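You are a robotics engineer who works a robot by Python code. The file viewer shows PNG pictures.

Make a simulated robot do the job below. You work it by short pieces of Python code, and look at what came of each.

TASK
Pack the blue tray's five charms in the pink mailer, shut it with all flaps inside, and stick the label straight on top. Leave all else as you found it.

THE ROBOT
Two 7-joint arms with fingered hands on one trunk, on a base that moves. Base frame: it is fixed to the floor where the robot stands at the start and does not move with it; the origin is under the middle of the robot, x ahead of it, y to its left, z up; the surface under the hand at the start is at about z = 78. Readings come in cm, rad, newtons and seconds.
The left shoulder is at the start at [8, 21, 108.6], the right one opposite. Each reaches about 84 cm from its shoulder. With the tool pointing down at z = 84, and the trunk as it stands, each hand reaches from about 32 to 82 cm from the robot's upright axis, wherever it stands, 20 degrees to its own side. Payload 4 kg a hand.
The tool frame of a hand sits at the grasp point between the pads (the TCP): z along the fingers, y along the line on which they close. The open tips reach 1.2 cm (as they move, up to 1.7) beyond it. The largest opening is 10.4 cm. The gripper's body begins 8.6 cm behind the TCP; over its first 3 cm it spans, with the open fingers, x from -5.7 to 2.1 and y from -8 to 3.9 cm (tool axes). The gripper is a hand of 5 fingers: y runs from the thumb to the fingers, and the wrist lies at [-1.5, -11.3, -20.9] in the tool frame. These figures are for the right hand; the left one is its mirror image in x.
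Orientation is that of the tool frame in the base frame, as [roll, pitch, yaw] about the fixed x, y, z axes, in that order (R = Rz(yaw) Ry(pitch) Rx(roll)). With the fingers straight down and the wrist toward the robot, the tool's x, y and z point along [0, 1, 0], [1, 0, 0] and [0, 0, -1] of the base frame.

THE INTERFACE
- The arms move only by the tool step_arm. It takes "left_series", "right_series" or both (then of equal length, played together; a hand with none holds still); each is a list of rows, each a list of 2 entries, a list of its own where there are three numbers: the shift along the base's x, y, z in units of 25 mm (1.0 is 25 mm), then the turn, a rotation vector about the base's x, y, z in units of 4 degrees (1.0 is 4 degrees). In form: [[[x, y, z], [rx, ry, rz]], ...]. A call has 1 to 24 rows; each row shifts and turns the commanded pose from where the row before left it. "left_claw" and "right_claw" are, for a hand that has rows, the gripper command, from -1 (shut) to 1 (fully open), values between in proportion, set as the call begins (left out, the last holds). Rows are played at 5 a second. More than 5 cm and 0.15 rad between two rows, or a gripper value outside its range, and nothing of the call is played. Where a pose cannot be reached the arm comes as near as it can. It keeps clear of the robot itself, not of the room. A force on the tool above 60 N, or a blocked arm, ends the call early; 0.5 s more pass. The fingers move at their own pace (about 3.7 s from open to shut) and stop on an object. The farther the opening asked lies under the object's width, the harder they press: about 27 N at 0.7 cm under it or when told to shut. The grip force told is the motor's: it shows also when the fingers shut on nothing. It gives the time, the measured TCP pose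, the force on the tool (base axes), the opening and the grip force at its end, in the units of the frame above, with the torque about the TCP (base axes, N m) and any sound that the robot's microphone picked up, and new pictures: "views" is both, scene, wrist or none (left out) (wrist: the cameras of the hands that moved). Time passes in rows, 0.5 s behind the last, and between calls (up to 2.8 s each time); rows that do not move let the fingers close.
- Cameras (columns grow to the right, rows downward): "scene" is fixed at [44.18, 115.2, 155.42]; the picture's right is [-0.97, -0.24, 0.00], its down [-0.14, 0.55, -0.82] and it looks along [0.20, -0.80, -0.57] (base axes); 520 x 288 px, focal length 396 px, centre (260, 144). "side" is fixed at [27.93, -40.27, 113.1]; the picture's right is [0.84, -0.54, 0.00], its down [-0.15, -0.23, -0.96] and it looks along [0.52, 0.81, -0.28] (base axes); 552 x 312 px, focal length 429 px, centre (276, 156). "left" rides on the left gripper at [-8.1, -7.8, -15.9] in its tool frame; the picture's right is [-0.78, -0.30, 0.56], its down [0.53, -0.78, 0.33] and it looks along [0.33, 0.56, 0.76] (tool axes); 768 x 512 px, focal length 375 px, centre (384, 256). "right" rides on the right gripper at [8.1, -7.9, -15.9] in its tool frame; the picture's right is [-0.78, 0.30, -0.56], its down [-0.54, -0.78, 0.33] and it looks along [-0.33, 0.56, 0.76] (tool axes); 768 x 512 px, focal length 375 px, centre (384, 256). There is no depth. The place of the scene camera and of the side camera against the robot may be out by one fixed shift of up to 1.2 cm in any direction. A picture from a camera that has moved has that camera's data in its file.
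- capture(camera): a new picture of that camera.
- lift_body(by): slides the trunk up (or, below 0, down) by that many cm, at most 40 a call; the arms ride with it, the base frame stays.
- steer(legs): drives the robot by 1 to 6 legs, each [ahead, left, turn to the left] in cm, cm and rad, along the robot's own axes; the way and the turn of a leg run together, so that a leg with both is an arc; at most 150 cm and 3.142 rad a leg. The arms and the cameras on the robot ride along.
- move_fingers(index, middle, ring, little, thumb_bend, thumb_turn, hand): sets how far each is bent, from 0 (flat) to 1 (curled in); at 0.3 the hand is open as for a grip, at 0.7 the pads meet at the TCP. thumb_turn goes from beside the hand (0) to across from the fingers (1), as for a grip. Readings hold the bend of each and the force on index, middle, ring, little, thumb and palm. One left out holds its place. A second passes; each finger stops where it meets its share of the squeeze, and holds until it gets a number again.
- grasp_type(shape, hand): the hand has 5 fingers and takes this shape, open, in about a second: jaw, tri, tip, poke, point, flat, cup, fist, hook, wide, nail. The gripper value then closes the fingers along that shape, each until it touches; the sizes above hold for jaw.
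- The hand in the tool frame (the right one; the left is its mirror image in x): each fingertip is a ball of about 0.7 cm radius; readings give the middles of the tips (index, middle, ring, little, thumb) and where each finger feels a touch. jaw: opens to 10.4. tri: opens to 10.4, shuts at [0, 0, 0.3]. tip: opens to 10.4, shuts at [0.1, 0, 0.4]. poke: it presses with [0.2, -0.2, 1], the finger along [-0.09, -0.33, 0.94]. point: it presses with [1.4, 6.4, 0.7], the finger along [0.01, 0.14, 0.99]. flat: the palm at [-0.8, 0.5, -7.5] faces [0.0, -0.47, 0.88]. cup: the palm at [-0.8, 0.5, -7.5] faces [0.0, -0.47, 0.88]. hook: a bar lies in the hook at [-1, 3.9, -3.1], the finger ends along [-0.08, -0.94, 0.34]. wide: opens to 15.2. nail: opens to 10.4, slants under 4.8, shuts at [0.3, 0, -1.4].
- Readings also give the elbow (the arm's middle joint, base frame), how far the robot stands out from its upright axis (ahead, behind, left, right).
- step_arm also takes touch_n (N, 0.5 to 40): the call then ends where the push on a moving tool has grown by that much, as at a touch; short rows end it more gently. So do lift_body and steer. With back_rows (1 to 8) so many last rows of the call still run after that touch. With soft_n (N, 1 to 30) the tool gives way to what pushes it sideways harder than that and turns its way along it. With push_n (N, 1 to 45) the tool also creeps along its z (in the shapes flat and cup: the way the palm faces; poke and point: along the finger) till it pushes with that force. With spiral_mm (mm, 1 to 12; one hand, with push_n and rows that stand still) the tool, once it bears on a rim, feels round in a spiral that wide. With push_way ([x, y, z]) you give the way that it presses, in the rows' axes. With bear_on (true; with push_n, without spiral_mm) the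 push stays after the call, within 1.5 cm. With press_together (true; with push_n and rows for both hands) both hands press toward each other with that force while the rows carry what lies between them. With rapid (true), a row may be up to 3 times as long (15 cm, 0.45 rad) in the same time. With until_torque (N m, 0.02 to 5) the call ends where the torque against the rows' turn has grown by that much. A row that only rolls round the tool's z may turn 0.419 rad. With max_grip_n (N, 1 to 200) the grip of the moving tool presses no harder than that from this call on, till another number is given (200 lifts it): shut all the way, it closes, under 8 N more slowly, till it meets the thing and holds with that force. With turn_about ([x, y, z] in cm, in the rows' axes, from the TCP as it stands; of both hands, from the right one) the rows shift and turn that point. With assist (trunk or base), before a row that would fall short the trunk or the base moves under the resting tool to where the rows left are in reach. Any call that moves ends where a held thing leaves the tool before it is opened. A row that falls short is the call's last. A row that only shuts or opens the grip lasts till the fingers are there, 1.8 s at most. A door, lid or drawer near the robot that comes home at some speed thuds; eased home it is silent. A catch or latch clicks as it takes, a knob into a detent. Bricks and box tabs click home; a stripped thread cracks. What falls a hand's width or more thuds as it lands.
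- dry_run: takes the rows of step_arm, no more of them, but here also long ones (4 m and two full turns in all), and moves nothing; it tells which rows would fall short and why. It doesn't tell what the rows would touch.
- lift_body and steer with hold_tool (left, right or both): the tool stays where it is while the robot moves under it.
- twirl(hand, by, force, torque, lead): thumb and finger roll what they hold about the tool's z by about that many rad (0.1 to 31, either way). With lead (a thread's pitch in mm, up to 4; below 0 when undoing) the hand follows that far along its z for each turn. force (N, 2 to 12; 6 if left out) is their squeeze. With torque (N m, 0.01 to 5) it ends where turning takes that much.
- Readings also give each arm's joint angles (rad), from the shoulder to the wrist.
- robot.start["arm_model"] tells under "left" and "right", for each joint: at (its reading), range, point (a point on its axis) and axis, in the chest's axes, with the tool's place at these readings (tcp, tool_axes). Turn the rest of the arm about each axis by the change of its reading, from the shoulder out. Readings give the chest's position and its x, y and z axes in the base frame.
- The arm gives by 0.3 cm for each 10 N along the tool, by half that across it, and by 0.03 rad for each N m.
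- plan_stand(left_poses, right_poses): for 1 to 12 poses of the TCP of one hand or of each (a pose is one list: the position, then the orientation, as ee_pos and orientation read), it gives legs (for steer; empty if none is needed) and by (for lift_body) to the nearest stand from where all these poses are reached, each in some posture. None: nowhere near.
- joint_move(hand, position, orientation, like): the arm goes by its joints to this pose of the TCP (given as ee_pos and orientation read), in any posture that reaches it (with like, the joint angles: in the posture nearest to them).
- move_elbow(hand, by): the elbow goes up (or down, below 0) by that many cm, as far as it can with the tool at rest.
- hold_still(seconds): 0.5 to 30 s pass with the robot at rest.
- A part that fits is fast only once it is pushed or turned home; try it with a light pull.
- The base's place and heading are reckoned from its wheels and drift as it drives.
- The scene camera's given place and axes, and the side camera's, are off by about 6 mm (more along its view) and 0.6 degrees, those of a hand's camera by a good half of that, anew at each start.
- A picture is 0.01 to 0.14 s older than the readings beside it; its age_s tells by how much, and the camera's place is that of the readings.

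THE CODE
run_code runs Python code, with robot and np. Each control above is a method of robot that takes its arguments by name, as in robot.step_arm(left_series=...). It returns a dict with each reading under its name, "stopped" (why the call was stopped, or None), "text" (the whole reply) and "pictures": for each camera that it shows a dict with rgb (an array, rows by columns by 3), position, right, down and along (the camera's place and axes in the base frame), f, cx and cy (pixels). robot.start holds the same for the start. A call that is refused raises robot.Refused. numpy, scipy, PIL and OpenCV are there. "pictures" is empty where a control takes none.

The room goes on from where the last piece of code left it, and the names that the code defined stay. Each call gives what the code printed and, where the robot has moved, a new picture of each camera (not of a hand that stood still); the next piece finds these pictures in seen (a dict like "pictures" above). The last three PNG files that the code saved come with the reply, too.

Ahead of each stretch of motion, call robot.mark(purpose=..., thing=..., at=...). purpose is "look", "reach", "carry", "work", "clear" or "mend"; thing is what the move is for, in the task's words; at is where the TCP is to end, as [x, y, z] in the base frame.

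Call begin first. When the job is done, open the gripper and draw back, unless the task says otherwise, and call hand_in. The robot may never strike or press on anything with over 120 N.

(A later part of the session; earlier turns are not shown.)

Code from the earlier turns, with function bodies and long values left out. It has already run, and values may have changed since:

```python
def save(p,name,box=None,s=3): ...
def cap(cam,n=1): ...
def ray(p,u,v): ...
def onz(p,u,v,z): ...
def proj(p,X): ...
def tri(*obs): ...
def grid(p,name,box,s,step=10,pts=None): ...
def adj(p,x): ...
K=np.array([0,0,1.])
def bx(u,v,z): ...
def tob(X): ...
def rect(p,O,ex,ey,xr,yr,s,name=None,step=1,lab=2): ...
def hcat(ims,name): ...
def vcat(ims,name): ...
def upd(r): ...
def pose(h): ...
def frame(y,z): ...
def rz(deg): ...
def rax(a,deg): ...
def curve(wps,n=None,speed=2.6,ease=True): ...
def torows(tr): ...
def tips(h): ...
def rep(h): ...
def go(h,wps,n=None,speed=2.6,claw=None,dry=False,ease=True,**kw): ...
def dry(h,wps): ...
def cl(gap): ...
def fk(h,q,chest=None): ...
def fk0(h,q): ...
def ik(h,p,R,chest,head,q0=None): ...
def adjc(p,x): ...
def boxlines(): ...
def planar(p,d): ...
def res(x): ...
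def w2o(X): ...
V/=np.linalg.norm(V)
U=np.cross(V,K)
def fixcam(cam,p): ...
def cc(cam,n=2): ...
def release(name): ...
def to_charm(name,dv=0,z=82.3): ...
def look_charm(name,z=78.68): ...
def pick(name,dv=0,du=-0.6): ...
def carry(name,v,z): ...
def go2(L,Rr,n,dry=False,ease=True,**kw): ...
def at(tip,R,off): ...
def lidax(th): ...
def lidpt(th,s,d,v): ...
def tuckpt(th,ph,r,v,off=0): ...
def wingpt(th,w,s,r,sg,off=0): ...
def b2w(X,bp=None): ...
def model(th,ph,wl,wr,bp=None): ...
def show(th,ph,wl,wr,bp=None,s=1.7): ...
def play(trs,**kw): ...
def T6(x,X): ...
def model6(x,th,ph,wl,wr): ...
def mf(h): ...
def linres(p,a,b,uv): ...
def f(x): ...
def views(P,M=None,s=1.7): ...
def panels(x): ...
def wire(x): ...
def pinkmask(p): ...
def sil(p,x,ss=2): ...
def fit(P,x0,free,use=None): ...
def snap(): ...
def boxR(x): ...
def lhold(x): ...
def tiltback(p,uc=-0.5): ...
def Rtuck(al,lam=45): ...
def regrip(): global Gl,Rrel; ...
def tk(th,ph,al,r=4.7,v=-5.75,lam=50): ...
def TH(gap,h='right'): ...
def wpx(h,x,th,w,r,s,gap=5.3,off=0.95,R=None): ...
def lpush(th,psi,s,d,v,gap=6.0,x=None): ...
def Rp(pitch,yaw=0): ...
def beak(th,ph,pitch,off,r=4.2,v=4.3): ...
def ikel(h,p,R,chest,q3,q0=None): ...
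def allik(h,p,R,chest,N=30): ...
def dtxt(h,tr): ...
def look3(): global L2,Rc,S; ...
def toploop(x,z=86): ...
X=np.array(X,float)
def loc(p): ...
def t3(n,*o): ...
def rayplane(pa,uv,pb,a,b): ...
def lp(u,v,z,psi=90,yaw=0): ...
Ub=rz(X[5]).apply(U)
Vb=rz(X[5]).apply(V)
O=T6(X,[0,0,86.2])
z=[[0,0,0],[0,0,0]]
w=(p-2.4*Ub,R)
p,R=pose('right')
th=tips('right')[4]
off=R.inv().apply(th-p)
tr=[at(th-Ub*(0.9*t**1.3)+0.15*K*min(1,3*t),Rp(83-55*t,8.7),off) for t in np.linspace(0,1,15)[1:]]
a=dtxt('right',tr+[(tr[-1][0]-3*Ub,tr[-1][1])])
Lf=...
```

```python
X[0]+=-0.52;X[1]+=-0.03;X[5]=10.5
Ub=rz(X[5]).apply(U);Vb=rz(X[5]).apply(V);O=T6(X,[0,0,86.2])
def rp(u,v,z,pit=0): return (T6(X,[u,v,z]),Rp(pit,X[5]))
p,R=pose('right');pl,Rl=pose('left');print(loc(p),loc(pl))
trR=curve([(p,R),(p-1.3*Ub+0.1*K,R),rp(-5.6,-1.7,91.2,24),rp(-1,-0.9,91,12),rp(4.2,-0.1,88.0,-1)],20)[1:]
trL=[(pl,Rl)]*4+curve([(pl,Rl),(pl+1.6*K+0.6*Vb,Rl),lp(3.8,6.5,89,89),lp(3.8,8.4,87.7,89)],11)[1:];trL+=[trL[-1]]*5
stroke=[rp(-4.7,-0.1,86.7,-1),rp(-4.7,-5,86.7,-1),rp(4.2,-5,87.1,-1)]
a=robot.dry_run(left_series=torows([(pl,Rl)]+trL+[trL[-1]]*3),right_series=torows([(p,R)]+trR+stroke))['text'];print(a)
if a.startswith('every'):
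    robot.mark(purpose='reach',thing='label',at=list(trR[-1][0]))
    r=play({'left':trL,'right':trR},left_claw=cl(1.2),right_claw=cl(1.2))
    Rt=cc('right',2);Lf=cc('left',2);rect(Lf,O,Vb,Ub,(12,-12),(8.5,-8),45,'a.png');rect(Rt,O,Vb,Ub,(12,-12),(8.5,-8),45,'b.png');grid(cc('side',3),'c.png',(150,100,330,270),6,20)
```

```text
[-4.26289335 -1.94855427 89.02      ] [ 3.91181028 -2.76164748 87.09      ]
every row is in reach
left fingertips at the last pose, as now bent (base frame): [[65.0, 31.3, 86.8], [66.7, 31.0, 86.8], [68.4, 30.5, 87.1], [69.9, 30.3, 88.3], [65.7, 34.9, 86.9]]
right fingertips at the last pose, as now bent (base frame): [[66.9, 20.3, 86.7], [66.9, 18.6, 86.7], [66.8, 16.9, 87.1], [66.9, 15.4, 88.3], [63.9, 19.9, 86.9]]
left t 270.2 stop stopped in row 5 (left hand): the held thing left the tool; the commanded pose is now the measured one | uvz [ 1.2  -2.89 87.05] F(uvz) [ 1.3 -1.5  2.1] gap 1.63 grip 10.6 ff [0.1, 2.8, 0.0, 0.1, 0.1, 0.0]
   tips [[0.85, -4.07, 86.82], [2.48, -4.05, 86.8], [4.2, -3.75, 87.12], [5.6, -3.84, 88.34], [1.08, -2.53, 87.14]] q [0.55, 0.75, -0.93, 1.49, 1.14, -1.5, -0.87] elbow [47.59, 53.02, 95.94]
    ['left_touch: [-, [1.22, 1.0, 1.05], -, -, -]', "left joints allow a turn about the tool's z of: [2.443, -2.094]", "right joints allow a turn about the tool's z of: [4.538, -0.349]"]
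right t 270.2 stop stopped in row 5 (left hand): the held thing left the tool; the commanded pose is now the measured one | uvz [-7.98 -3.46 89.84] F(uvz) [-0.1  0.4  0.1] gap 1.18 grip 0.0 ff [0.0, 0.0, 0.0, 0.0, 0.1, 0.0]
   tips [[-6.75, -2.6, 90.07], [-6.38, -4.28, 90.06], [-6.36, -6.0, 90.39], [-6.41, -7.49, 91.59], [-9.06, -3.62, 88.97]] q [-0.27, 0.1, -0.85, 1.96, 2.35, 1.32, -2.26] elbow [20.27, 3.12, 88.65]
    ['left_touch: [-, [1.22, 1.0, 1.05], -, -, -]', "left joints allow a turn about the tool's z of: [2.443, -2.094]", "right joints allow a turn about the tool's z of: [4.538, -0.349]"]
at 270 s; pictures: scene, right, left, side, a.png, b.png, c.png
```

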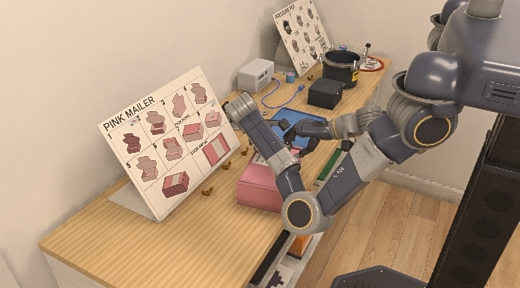

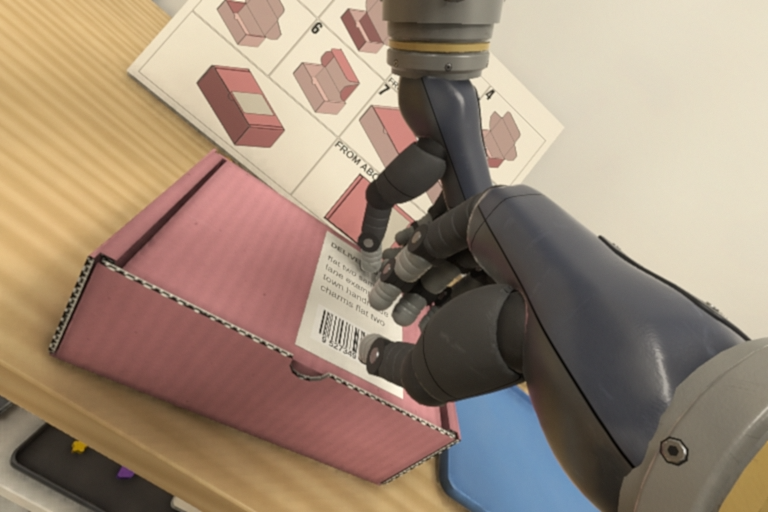

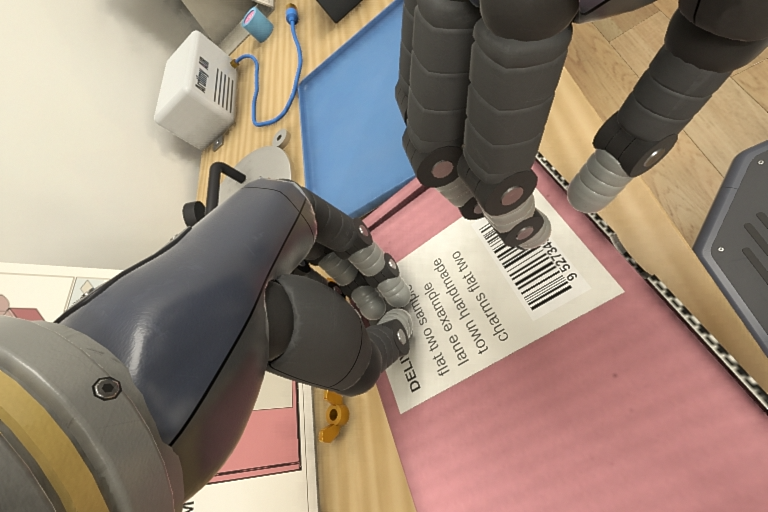

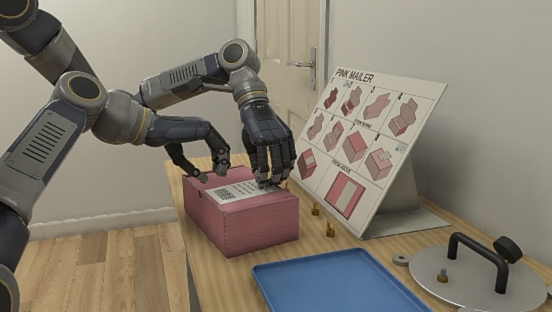

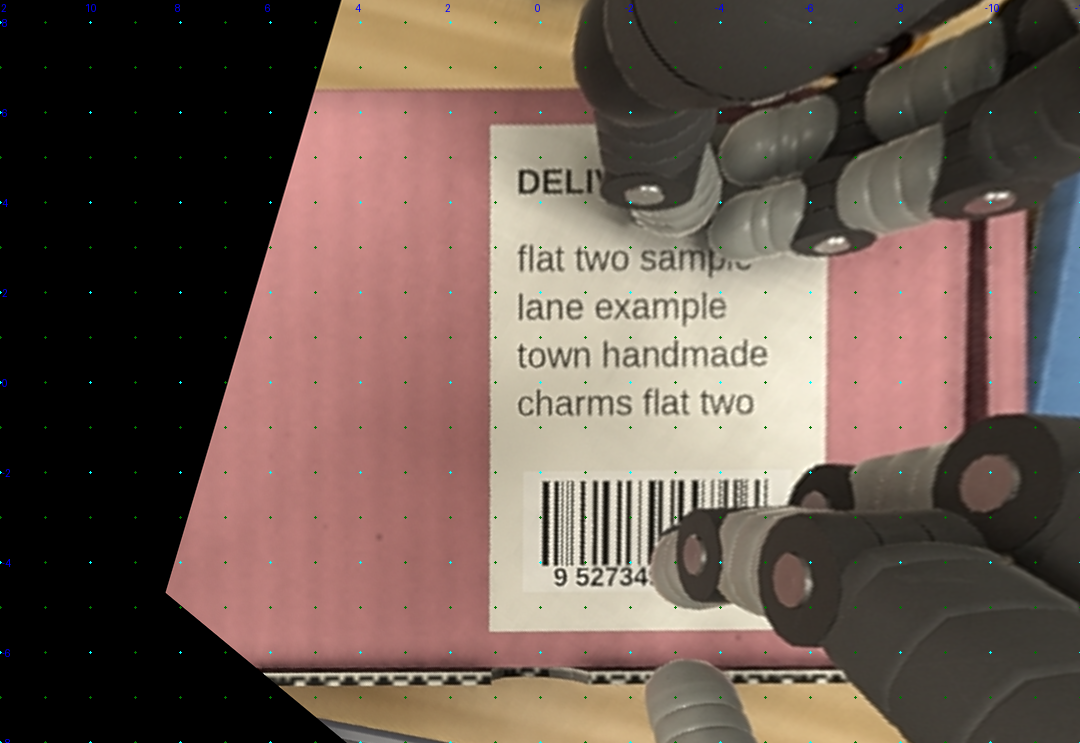

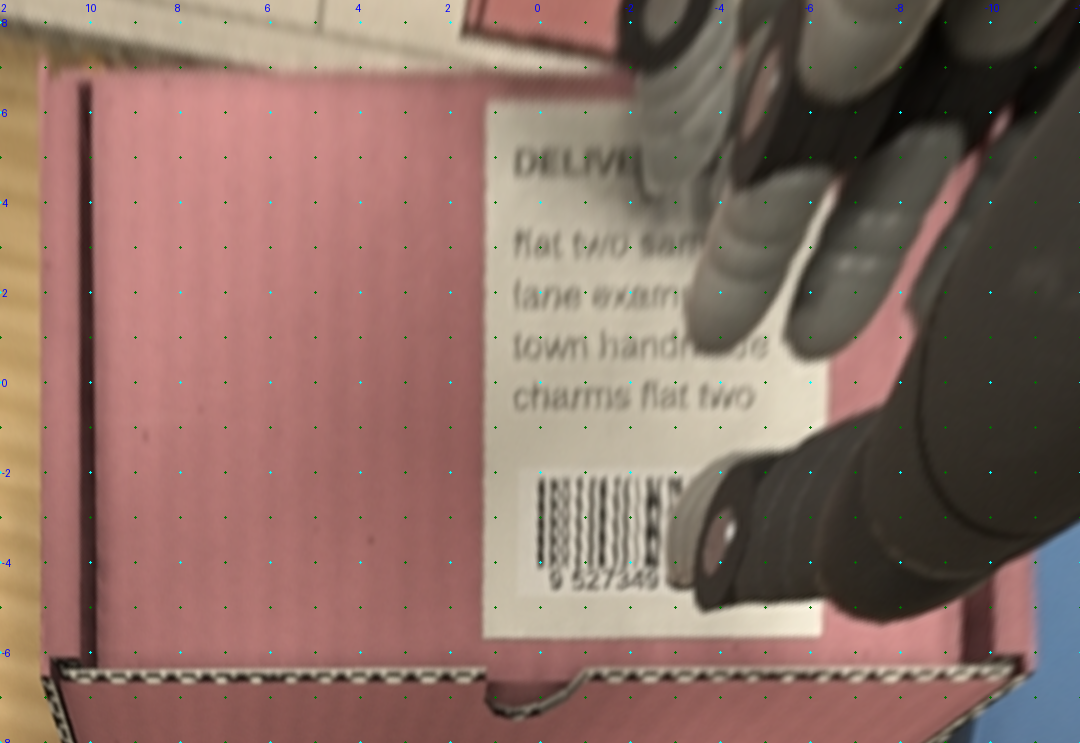

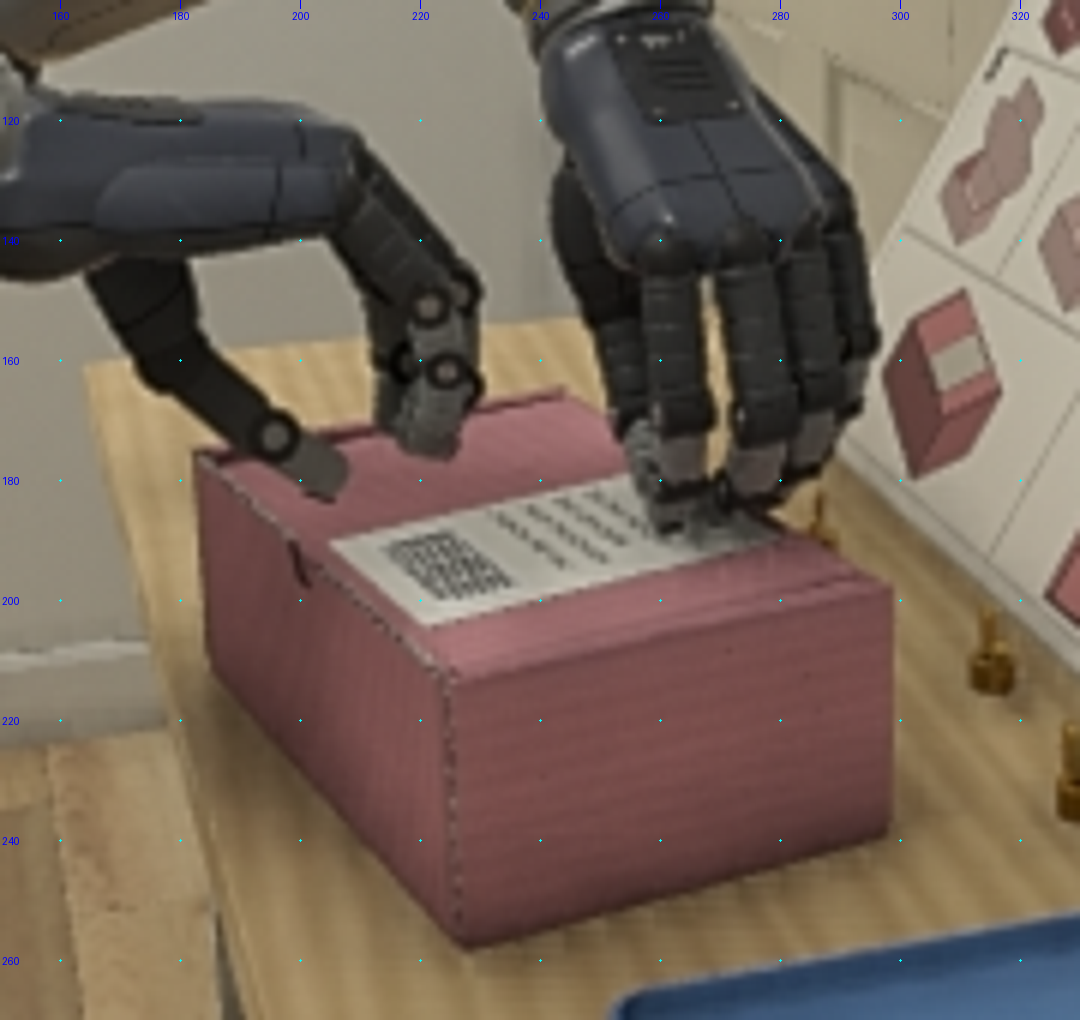

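```python
p,R=pose('right');pl,Rl=pose('left')
trR=curve([(p,R),rp(-3.8,-1.5,90,18),rp(1,-0.6,89.2,6),rp(3.9,-0.1,87.7,-1)],16)[1:]
trL=curve([(pl,Rl),(pl+1.4*K+0.6*Vb,Rl),lp(3.8,6.5,88.8,89),lp(3.8,8.2,87.5,89.5)],10)[1:];trL+=[trL[-1]]*6
a=robot.dry_run(left_series=torows([(pl,Rl)]+trL),right_series=torows([(p,R)]+trR))['text'];print(a[:100])
if a.startswith('every'):
    robot.mark(purpose='reach',thing='label',at=list(trR[-1][0]))
    r=play({'left':trL,'right':trR},left_claw=cl(1.8))
    if r['stopped'] is None:
        robot.mark(purpose='work',thing='pink mailer',at=list(pose('left')[0]))
        r=upd(robot.step_arm(left_series=[z]*2,push_n=15,bear_on=True));rep('left')
    Rt=cc('right',2);Lf=cc('left',2);rect(Lf,O,Vb,Ub,(12,-12),(8.5,-8),45,'a.png');rect(Rt,O,Vb,Ub,(12,-12),(8.5,-8),45,'b.png');grid(cc('side',3),'c.png',(150,100,330,270),6,20)
```

```text
every row is in reach
left fingertips at the last pose, as now bent (base frame): [[65.1, 31.8, 87.2
left t 274.6 stop None | uvz [-0.97  7.94 87.38] F(uvz) [-0.4  0.2  0.5] gap 1.73 grip 0.1 ff [0.0, 0.0, 0.1, 0.1, 0.0, 0.0]
   tips [[-1.27, 6.24, 86.92], [0.44, 6.54, 87.01], [2.12, 6.76, 87.28], [3.48, 6.88, 88.52], [-1.3, 9.61, 87.09]] q [0.84, 0.71, -0.9, 1.56, 1.19, -1.68, -1.04] elbow [44.12, 57.11, 95.19]
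    ["left joints allow a turn about the tool's z of: [2.443, -1.92]", "right joints allow a turn about the tool's z of: [1.571, -0.175]"]
right t 274.6 stop None | uvz [ 0.5  -0.28 87.79] F(uvz) [0.1 0.8 0. ] gap 1.18 grip 0.0 ff [0.0, 0.0, 0.1, 0.0, 0.1, 0.0]
   tips [[1.67, 0.6, 87.38], [2.06, -1.08, 87.32], [2.29, -2.76, 87.73], [2.83, -4.16, 88.93], [-0.84, -0.51, 87.52]] q [-0.7, 0.59, -0.09, 1.49, 2.86, 1.54, -2.62] elbow [32.05, 10.95, 92.93]
    ["left joints allow a turn about the tool's z of: [2.443, -1.92]", "right joints allow a turn about the tool's z of: [1.571, -0.175]"]
left t 275.5 stop None | uvz [-0.87  7.9  86.99] F(uvz) [-0.5 -0.6 16.1] gap 1.83 grip 0.0 ff [11.6, 3.8, 0.0, 0.0, 0.9, 0.0]
   tips [[-1.21, 6.21, 86.71], [0.52, 6.77, 86.74], [2.23, 6.7, 86.92], [3.58, 6.84, 88.17], [-1.19, 9.56, 86.68]] q [0.84, 0.7, -0.9, 1.55, 1.19, -1.66, -1.06] elbow [43.61, 56.77, 94.75]
    ['left_mean force: [-0.27, -0.85, 9.53]', 'left_still pressing with: 15', 'left_touch: [[-0.91, 1.63, 1.13], [1.52, 1.19, 1.05], -, -, [0.21, -1.76, 1.1]]', 'right_mean force: [-0.08, -0.04, -0.05]', "left joints allow a turn about the tool's z of: [2.443, -1.92]"]
at 276 s; pictures: scene, right, left, side, a.png, b.png, c.png
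```

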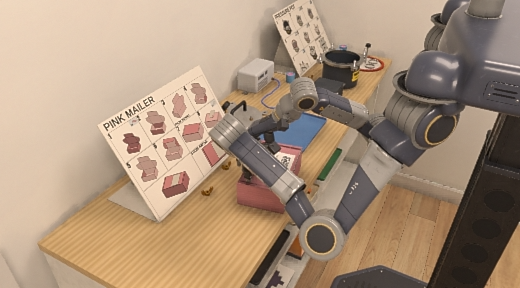

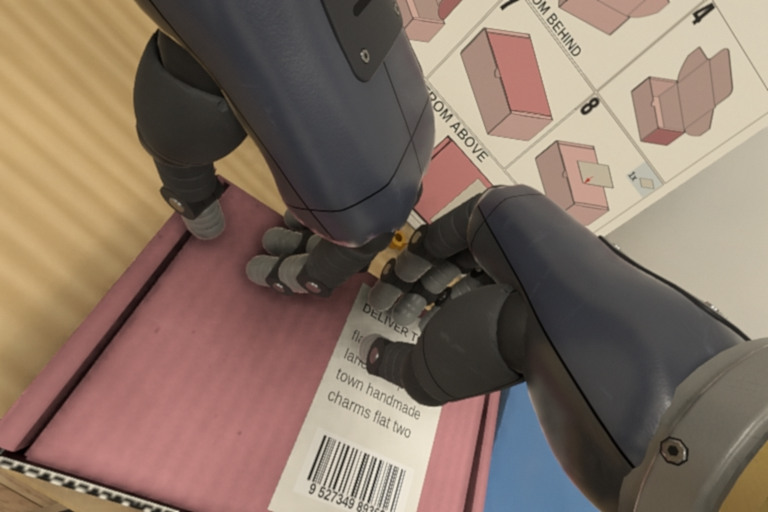

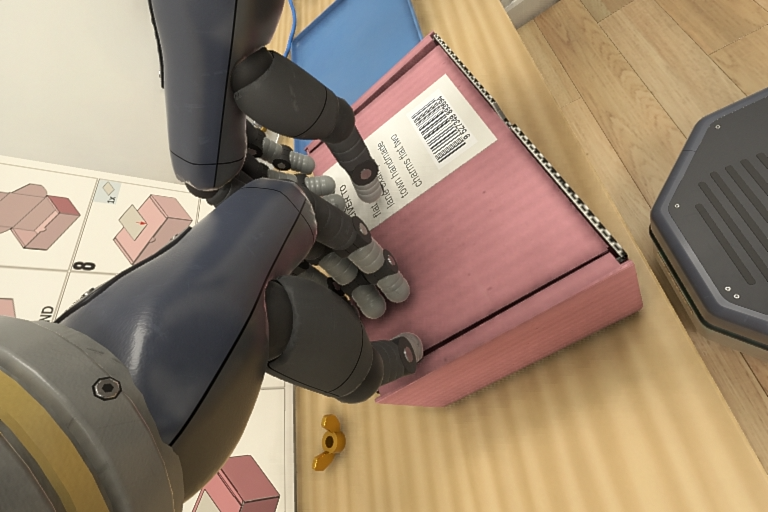

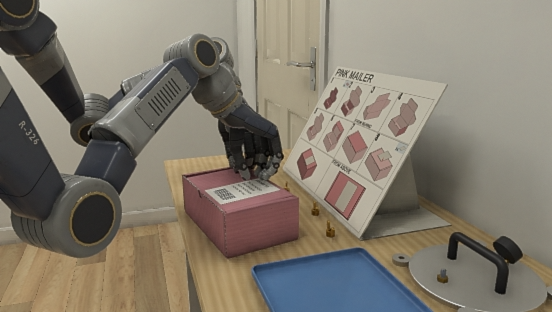

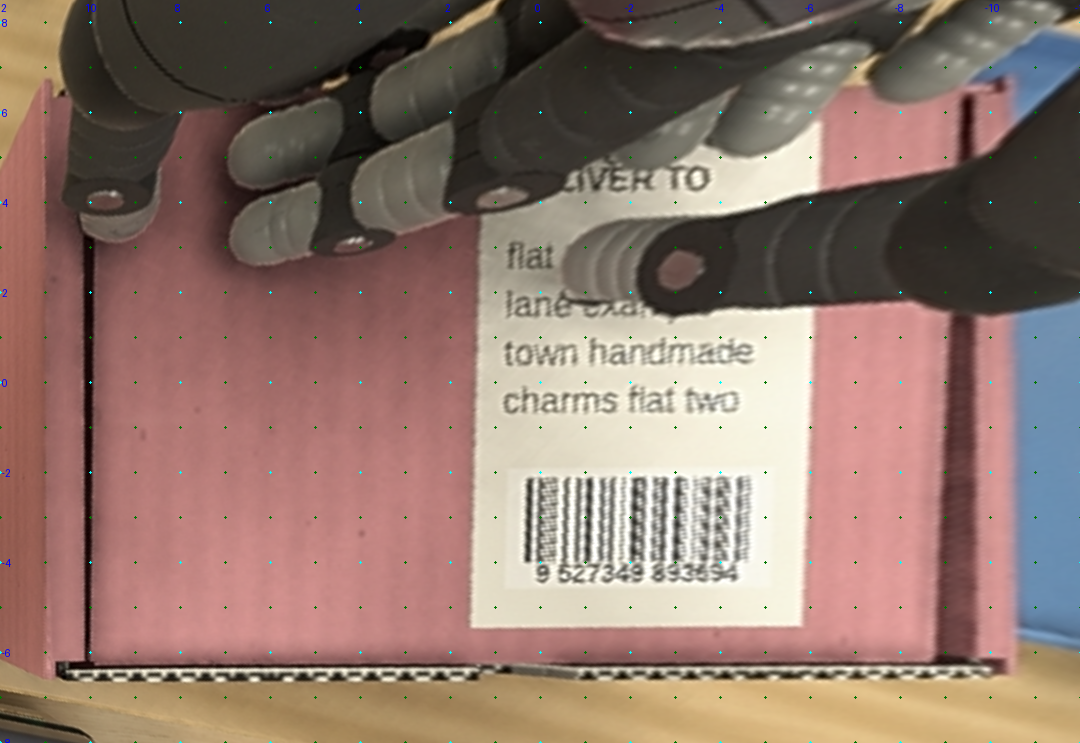

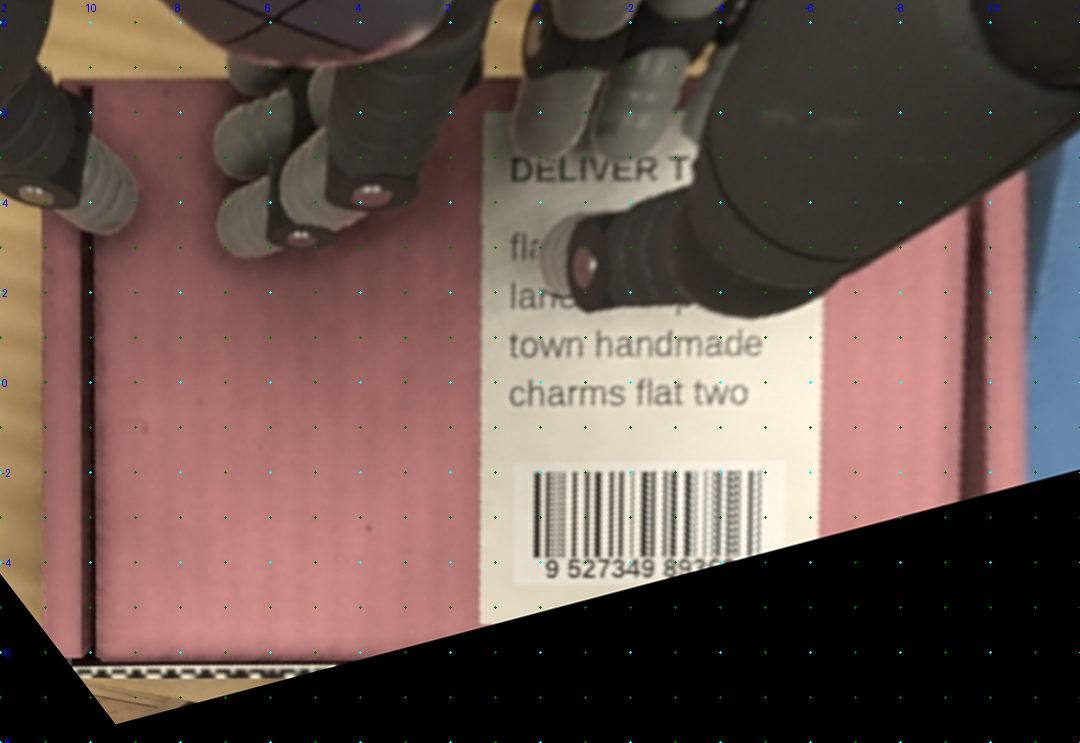

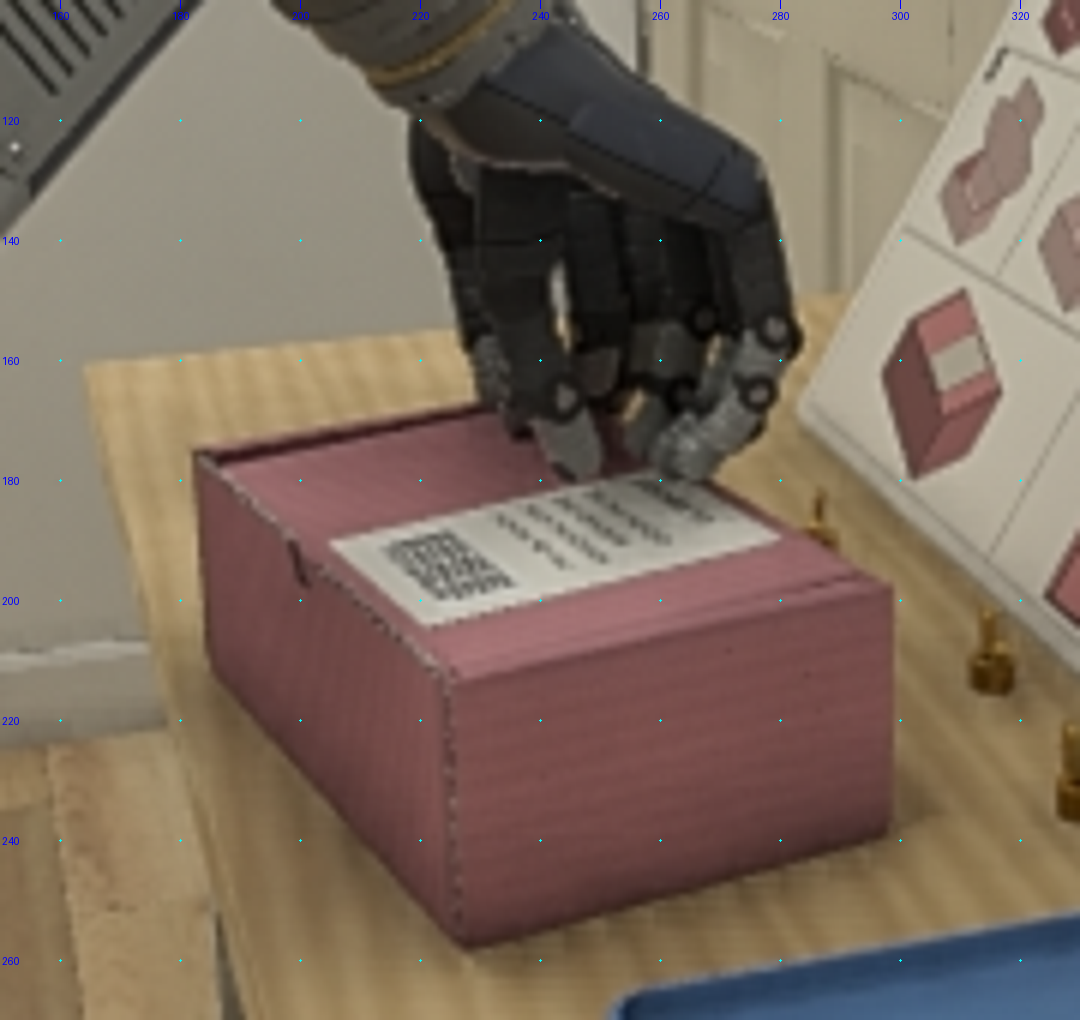

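```python
def rub(pts):
    rows=[]
    for (du,dv,n) in pts:
        t=np.linspace(0,1,n+1);t=0.6*t+0.4*(3*t**2-2*t**3)
        d=du*Ub+dv*Vb+0.05*du*K
        rows+=[[list(d*k/2.5),[0,0,0]] for k in np.diff(t)]
    return rows
c=loc(pose('right')[0]);print(c)
rows=rub([(4.5-c[0],-0.1-c[1],3),(-9.3,0,9),(0,-1.6,2),(9.3,0,9),(0,-0.8,1)])
rows2=rub([(0,-0.8,1),(-9.3,0,9),(0,-1.5,2),(9.3,0,9)])
a=robot.dry_run(right_series=rows)['text'];print(a[:200])
robot.mark(purpose='work',thing='label',at=list(T6(X,[4.5,-4.8,87.1])))
if a.startswith('every'):
    r=upd(robot.step_arm(right_series=rows,right_claw=-1,push_n=4.5));rep('right');rep('left');print(loc(pose('right')[0]))
    Lf=cc('left',2);rect(Lf,O,Vb,Ub,(12,-12),(8.5,-8),45,'a.png');grid(cc('side',3),'c.png',(150,100,330,270),6,20)
```

```text
[ 3.56379281 -0.16937361 87.84      ]
every row is in reach
right fingertips at the last pose, as now bent (base frame): [[67.3, 22.8, 87.5], [67.2, 21.1, 87.4], [67.1, 19.4, 87.8], [67.3, 17.9, 89.0], [64.6, 22.4, 87.6]]
right t 280.8 stop None | uvz [ 1.82 -2.14 87.15] F(uvz) [-1.1  0.8  4.1] gap 0.0 grip 8.3 ff [0.1, 0.0, 0.0, 0.0, 0.1, 0.0]
   tips [[2.08, -1.47, 86.91], [2.28, -3.11, 86.82], [2.73, -4.84, 87.15], [3.16, -6.24, 88.41], [1.42, -2.38, 87.01]] q [-0.65, 0.57, -0.06, 1.5, 2.88, 1.5, -2.68] elbow [31.9, 10.05, 92.39]
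    ['left_still pressing with: 15', 'left_touch: [[-0.96, 1.2, 1.02], [1.33, 1.03, 0.92], -, -, [0.52, -1.46, 0.96]]', "right joints allow a turn about the tool's z of: [1.92, -0.175]"]
left t 280.8 stop None | uvz [-0.92  8.   86.97] F(uvz) [-0.8  2.9 11.6] gap 1.99 grip 8.7 ff [1.4, 6.7, 0.0, 0.0, 7.8, 0.1]
   tips [[-1.24, 6.65, 86.76], [0.43, 6.83, 86.73], [2.01, 7.39, 86.88], [3.43, 7.41, 88.24], [-1.16, 9.33, 86.75]] q [0.84, 0.7, -0.9, 1.55, 1.18, -1.66, -1.06] elbow [43.61, 56.77, 94.75]
    ['left_still pressing with: 15', 'left_touch: [[-0.96, 1.2, 1.02], [1.33, 1.03, 0.92], -, -, [0.52, -1.46, 0.96]]', "right joints allow a turn about the tool's z of: [1.92, -0.175]"]
[ 4.62997826 -2.271408   87.15      ]
at 281 s; pictures: scene, right, left, side, a.png, c.png
```

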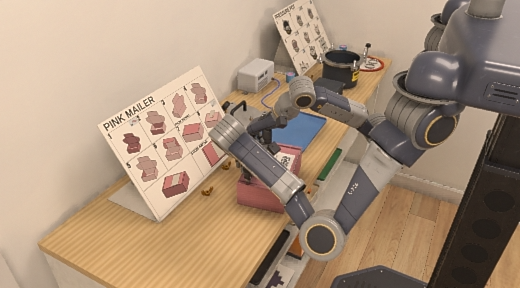

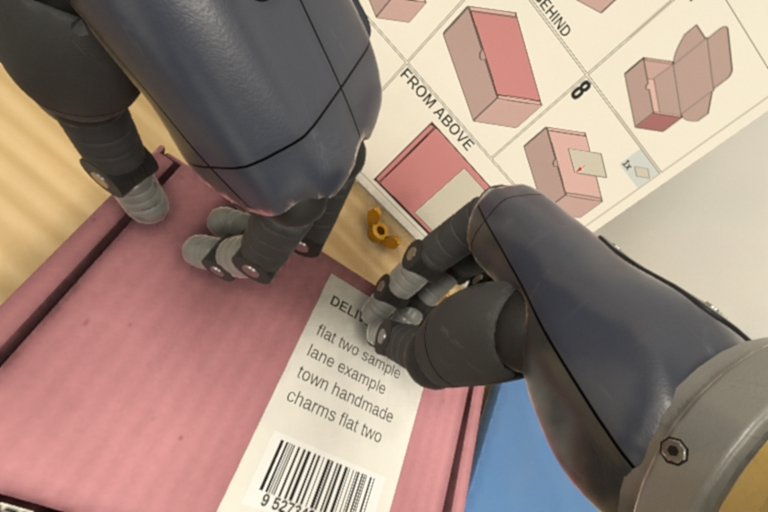

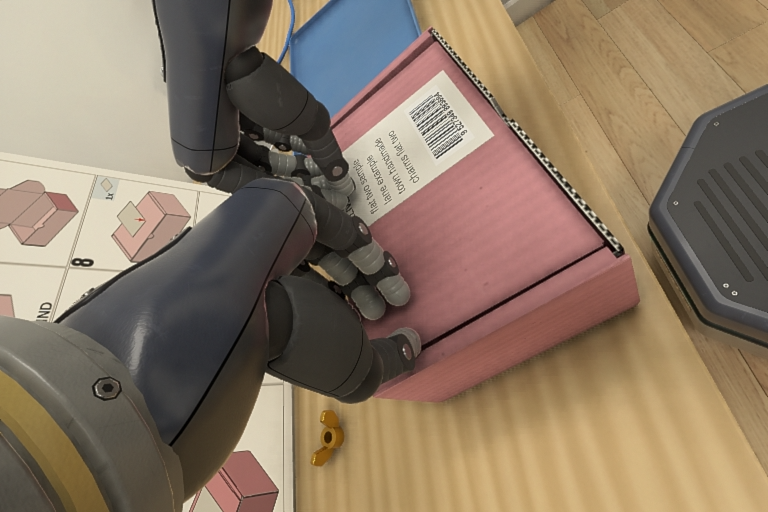

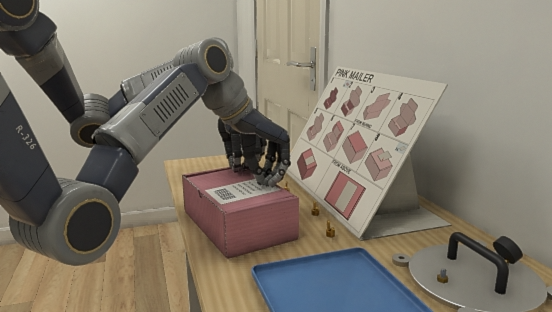

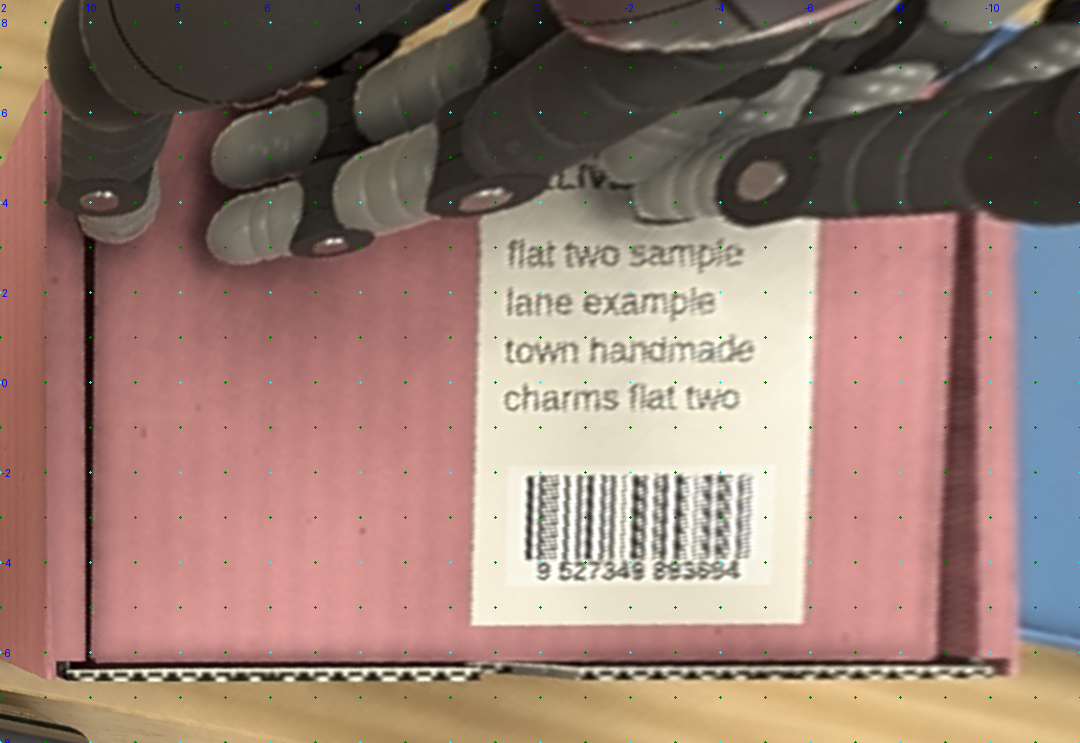

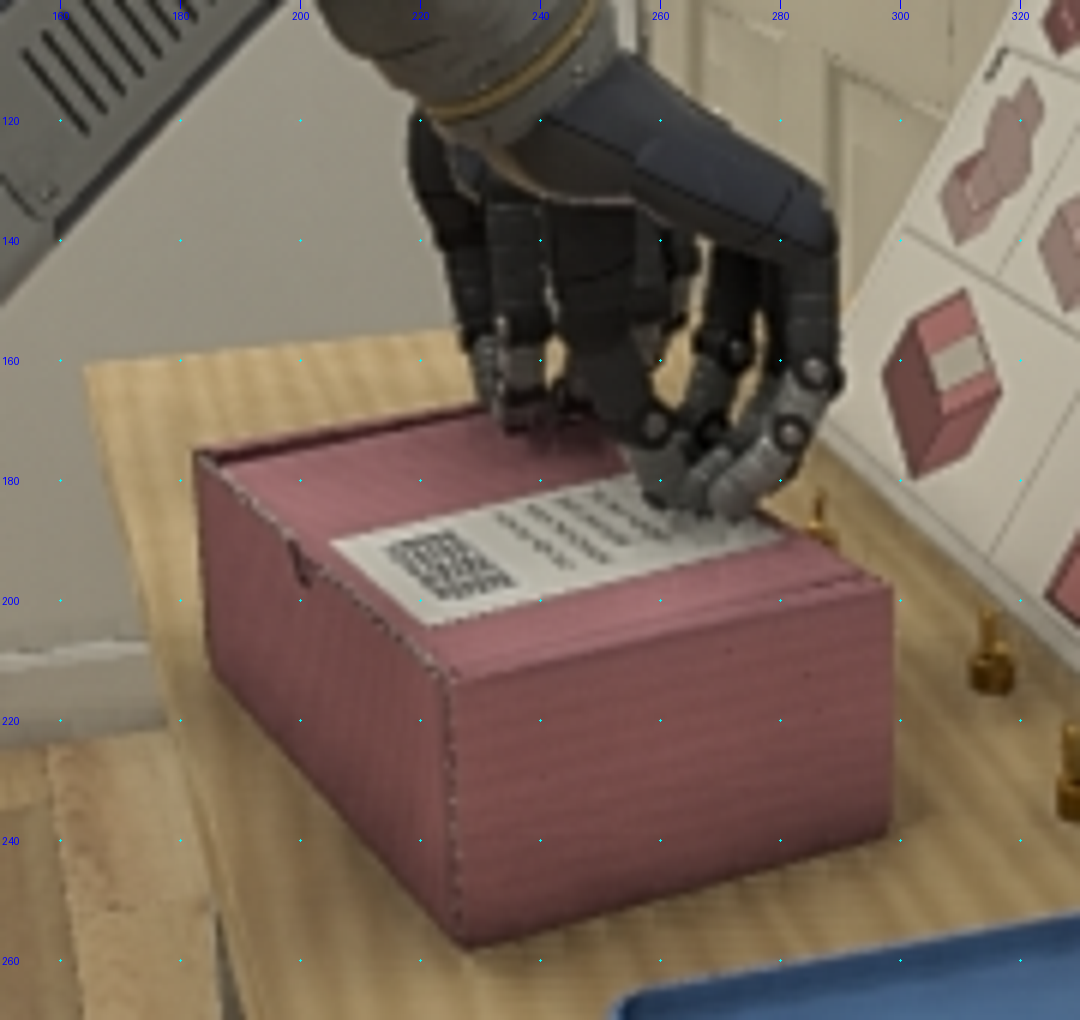

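```python
print([l for l in r['text'].split('\n') if 'moment' in l or 'force' in l])
r=upd(robot.hold_still(seconds=0.5));rep('right');rep('left');print([l for l in r['text'].split('\n') if 'moment' in l])
grid(cc('scene',3),'a.png',(190,70,350,230),6,20);grid(cc('side',3),'c.png',(100,0,330,230),4.5,20)
```

```text
['left_wrist_force: [-0.1, 3.0, 11.6]', 'left_moment: [0.01, -0.08, 0.0]', 'left_finger_force: 8.7', 'left_finger forces: [1.4, 6.7, 0.0, 0.0, 7.8, 0.1]', 'right_wrist_force: [-0.9, 1.1, 4.1]', 'right_moment: [0.04, -0.01, 0.04]', 'right_finger_force: 8.3', 'right_finger forces: [0.1, 0.0, 0.0, 0.0, 0.1, 0.0]']
right t 281.4 stop None | uvz [ 1.85 -2.07 87.36] F(uvz) [-0.9  1.6  5.5] gap 0.0 grip 2.4 ff [0.0, 2.4, 0.0, 0.1, 0.0, 0.0]
   tips [[2.12, -1.4, 87.13], [2.46, -3.07, 86.89], [2.76, -4.77, 87.36], [3.2, -6.18, 88.61], [1.37, -2.33, 87.17]] q [-0.69, 0.57, -0.01, 1.5, 2.86, 1.49, -2.7] elbow [31.53, 10.53, 92.36]
    ['left_mean force: [-0.38, 3.68, 14.02]', 'left_still pressing with: 15', 'left_touch: [[-0.82, 1.13, 0.98], [1.21, 1.0, 0.88], -, -, [0.42, -1.52, 0.93]]', 'right_mean force: [-0.33, 1.53, 5.15]', 'right_touch: [-, [-0.62, 0.12, 0.74], -, -, -]']
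left t 281.4 stop None | uvz [-0.92  7.95 86.98] F(uvz) [ 0.5  3.4 13.8] gap 1.81 grip 3.6 ff [6.6, 4.4, 0.1, 0.0, 7.7, 0.0]
   tips [[-1.2, 6.77, 86.75], [0.43, 6.78, 86.74], [2.02, 7.31, 87.02], [3.43, 7.35, 88.26], [-1.15, 9.27, 86.76]] q [0.84, 0.7, -0.9, 1.55, 1.18, -1.66, -1.06] elbow [43.61, 56.77, 94.75]
    ['left_mean force: [-0.38, 3.68, 14.02]', 'left_still pressing with: 15', 'left_touch: [[-0.82, 1.13, 0.98], [1.21, 1.0, 0.88], -, -, [0.42, -1.52, 0.93]]', 'right_mean force: [-0.33, 1.53, 5.15]', 'right_touch: [-, [-0.62, 0.12, 0.74], -, -, -]']
['left_moment: [-0.04, 0.0, 0.01]', 'right_moment: [0.02, -0.01, 0.04]']
at 281 s; pictures: scene, side, a.png, c.png
```

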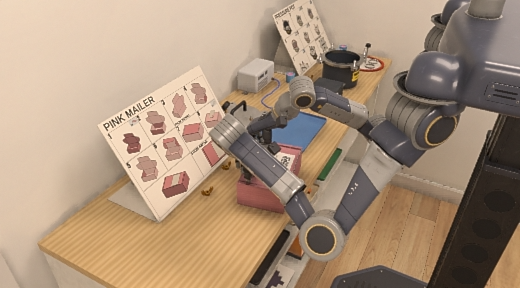

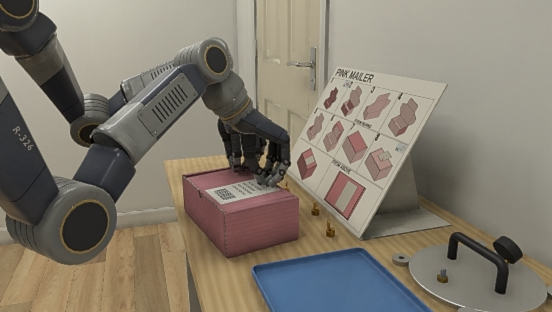

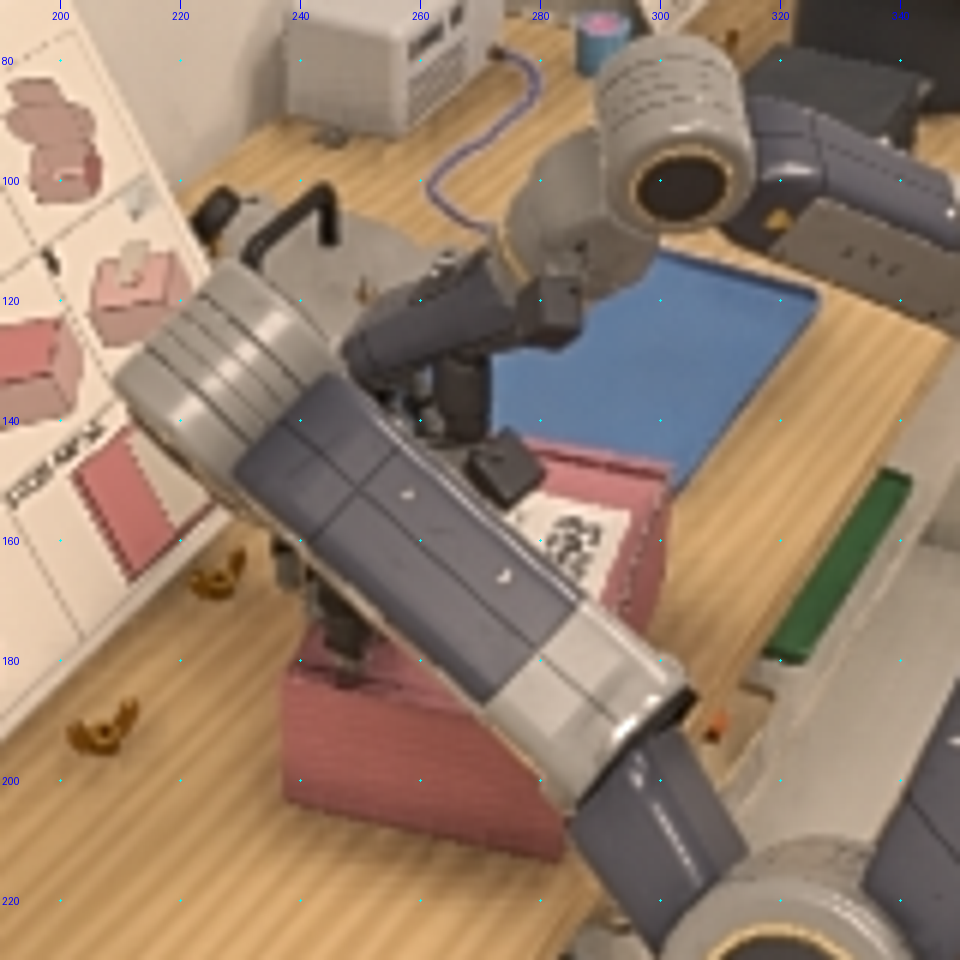

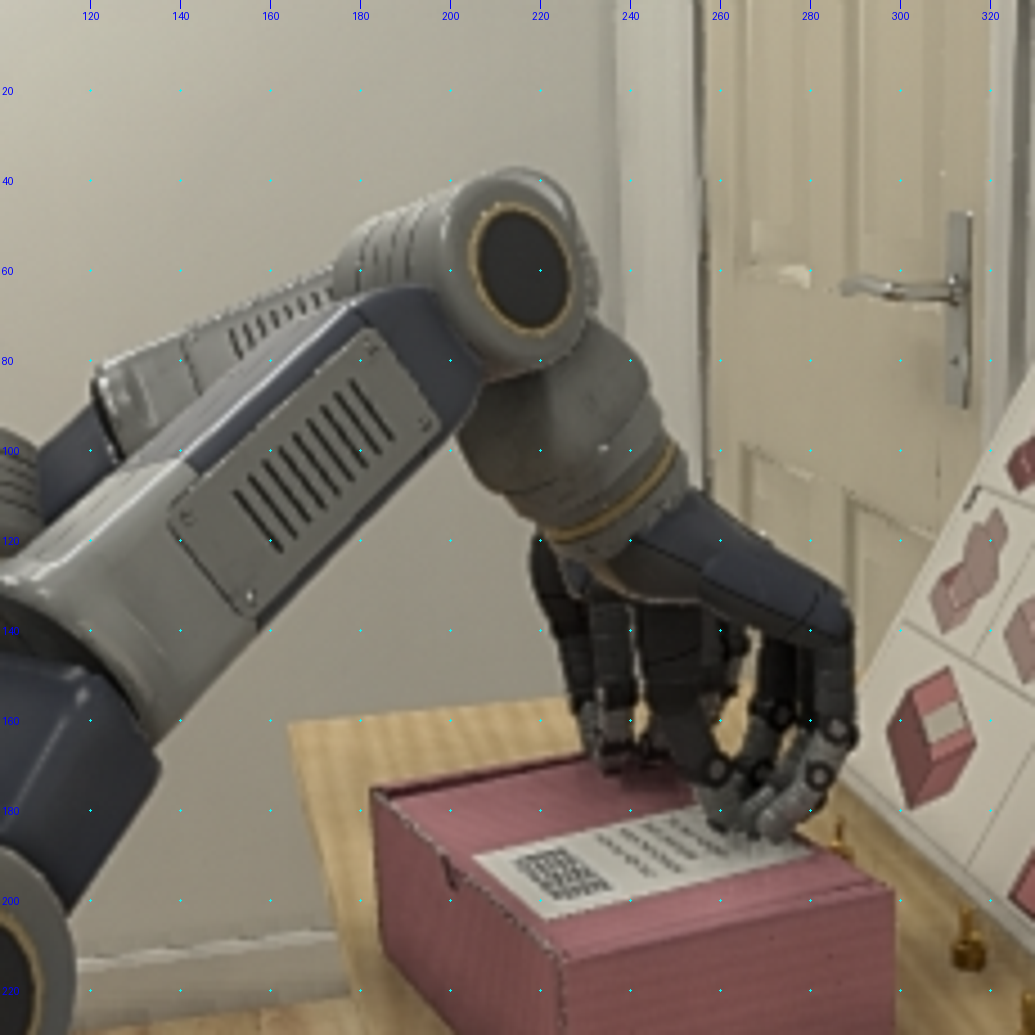

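```python
Rt=cc('right',2)
for uv in [(381,100),(377,125),(365,150),(352,185),(330,215)]:
    print(uv,[loc(onz(Rt,*uv,zz)).round(1).tolist() for zz in (96,94,92,90)])
print(loc(Rt['position']),loc(tips('left')).round(1),loc(tips('right')).round(2))
```

```text
(381, 100) [[6.9, 4.8, 96.0], [9.6, 4.5, 94.0], [12.3, 4.2, 92.0], [14.9, 3.9, 90.0]]
(377, 125) [[5.9, 4.6, 96.0], [8.3, 4.2, 94.0], [10.7, 3.8, 92.0], [13.1, 3.4, 90.0]]
(365, 150) [[4.8, 4.6, 96.0], [6.9, 4.2, 94.0], [9.0, 3.8, 92.0], [11.1, 3.4, 90.0]]
(352, 185) [[3.5, 4.4, 96.0], [5.2, 4.0, 94.0], [7.0, 3.6, 92.0], [8.7, 3.1, 90.0]]
(330, 215) [[2.3, 4.6, 96.0], [3.7, 4.2, 94.0], [5.2, 3.8, 92.0], [6.6, 3.4, 90.0]]
[ -2.89461433   6.03151735 103.38107889] [[ 3.3  7.  86.8]
 [ 4.9  6.8 86.7]
 [ 6.6  7.  87. ]
 [ 7.9  6.8 88.3]
 [ 3.8  9.5 86.8]] [[ 5.06 -1.6  87.13]
 [ 5.09 -3.31 86.89]
 [ 5.08 -5.03 87.36]
 [ 5.25 -6.49 88.61]
 [ 4.15 -2.38 87.17]]
at 281 s; pictures: none, as the robot has not moved
```

```python
rowsA=rub([(0,-2.05,2),(-9.3,0,9),(0,1.45,2),(9.3,0,9)])
rowsB=rub([(0,2.6,3),(-9.3,0,9)])
for i in range(3):rowsB[i][1]=list(-Ub*6/3/4)
a=robot.dry_run(right_series=rowsA)['text'];print(a[:60])
robot.mark(purpose='work',thing='label',at=list(T6(X,[-4.7,-0.2,86.7])))
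if a.startswith('every'):
    r=upd(robot.step_arm(right_series=rowsA,push_n=4.5));rep('right');print(loc(pose('right')[0]))
    b=robot.dry_run(right_series=rowsB)['text'];print(b[:200])
    if r['stopped'] is None and b.startswith('every'):
        r=upd(robot.step_arm(right_series=rowsB,push_n=4.5));rep('right');rep('left');print(loc(tips('right')).round(2))
    Lf=cc('left',2);rect(Lf,O,Vb,Ub,(12,-12),(8.5,-8),45,'a.png');grid(cc('side',3),'c.png',(150,100,330,270),6,20)
```

```text
every row is in reach
right fingertips at the last pose, as 
right t 286.1 stop None | uvz [ 1.9  -2.9  87.22] F(uvz) [-0.8  0.1  5.3] gap 0.0 grip 8.2 ff [0.0, 0.1, 0.0, 0.0, 0.0, 0.0]
   tips [[2.12, -2.25, 86.9], [2.35, -3.93, 86.93], [2.81, -5.6, 87.22], [3.16, -7.04, 88.41], [1.42, -3.17, 87.03]] q [-0.67, 0.56, -0.02, 1.51, 2.87, 1.5, -2.71] elbow [31.78, 10.39, 92.04]
    ['left_still pressing with: 15', 'left_touch: [[-0.8, 1.09, 1.07], [1.24, 0.93, 0.96], -, -, [0.09, -1.5, 0.94]]', "right joints allow a turn about the tool's z of: [1.92, 0.0]"]
[ 4.57218787 -3.03714964 87.22      ]
every row is in reach
right fingertips at the last pose, as now bent (base frame): [[57.2, 25.5, 86.0], [57.1, 23.8, 86.2], [57.0, 22.1, 86.7], [57.2, 20.8, 88.0], [56.3, 24.9, 86.2]]
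right t 288.9 stop None | uvz [-7.7  -2.05 87.1 ] F(uvz) [0.9 0.2 3.3] gap 0.0 grip 3.4 ff [5.4, 0.0, 0.1, 0.0, 0.0, 0.1]
   tips [[-7.29, -1.42, 86.6], [-7.18, -3.14, 86.87], [-6.8, -4.73, 87.38], [-6.5, -6.06, 88.71], [-8.18, -2.32, 86.92]] q [-0.83, 0.42, -0.13, 1.72, 2.7, 1.69, -2.56] elbow [27.26, 10.24, 90.51]
    ['left_still pressing with: 15', 'left_touch: [[-0.76, 1.1, 1.12], [1.31, 0.89, 0.99], -, -, [0.06, -1.5, 1.0]]', 'right_touch: [[0.79, 0.42, 0.88], -, -, -, -]', "right joints allow a turn about the tool's z of: [2.094, -0.349]"]
left t 288.9 stop None | uvz [-1.04  7.85 87.  ] F(uvz) [-0.4  1.7 15.6] gap 1.6 grip 0.4 ff [7.5, 4.9, 0.1, 0.1, 3.6, 0.0]
   tips [[-1.33, 6.68, 86.78], [0.3, 6.86, 86.89], [1.87, 7.37, 87.03], [3.36, 7.48, 88.27], [-1.22, 9.34, 86.8]] q [0.84, 0.7, -0.9, 1.55, 1.18, -1.67, -1.06] elbow [43.64, 56.65, 94.86]
    ['left_still pressing with: 15', 'left_touch: [[-0.76, 1.1, 1.12], [1.31, 0.89, 0.99], -, -, [0.06, -1.5, 1.0]]', 'right_touch: [[0.79, 0.42, 0.88], -, -, -, -]', "right joints allow a turn about the tool's z of: [2.094, -0.349]"]
[[-4.19  0.1  86.6 ]
 [-4.39 -1.61 86.87]
 [-4.32 -3.25 87.38]
 [-4.26 -4.61 88.71]
 [-5.23 -0.63 86.92]]
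at 289 s; pictures: scene, right, side, a.png, c.png
```

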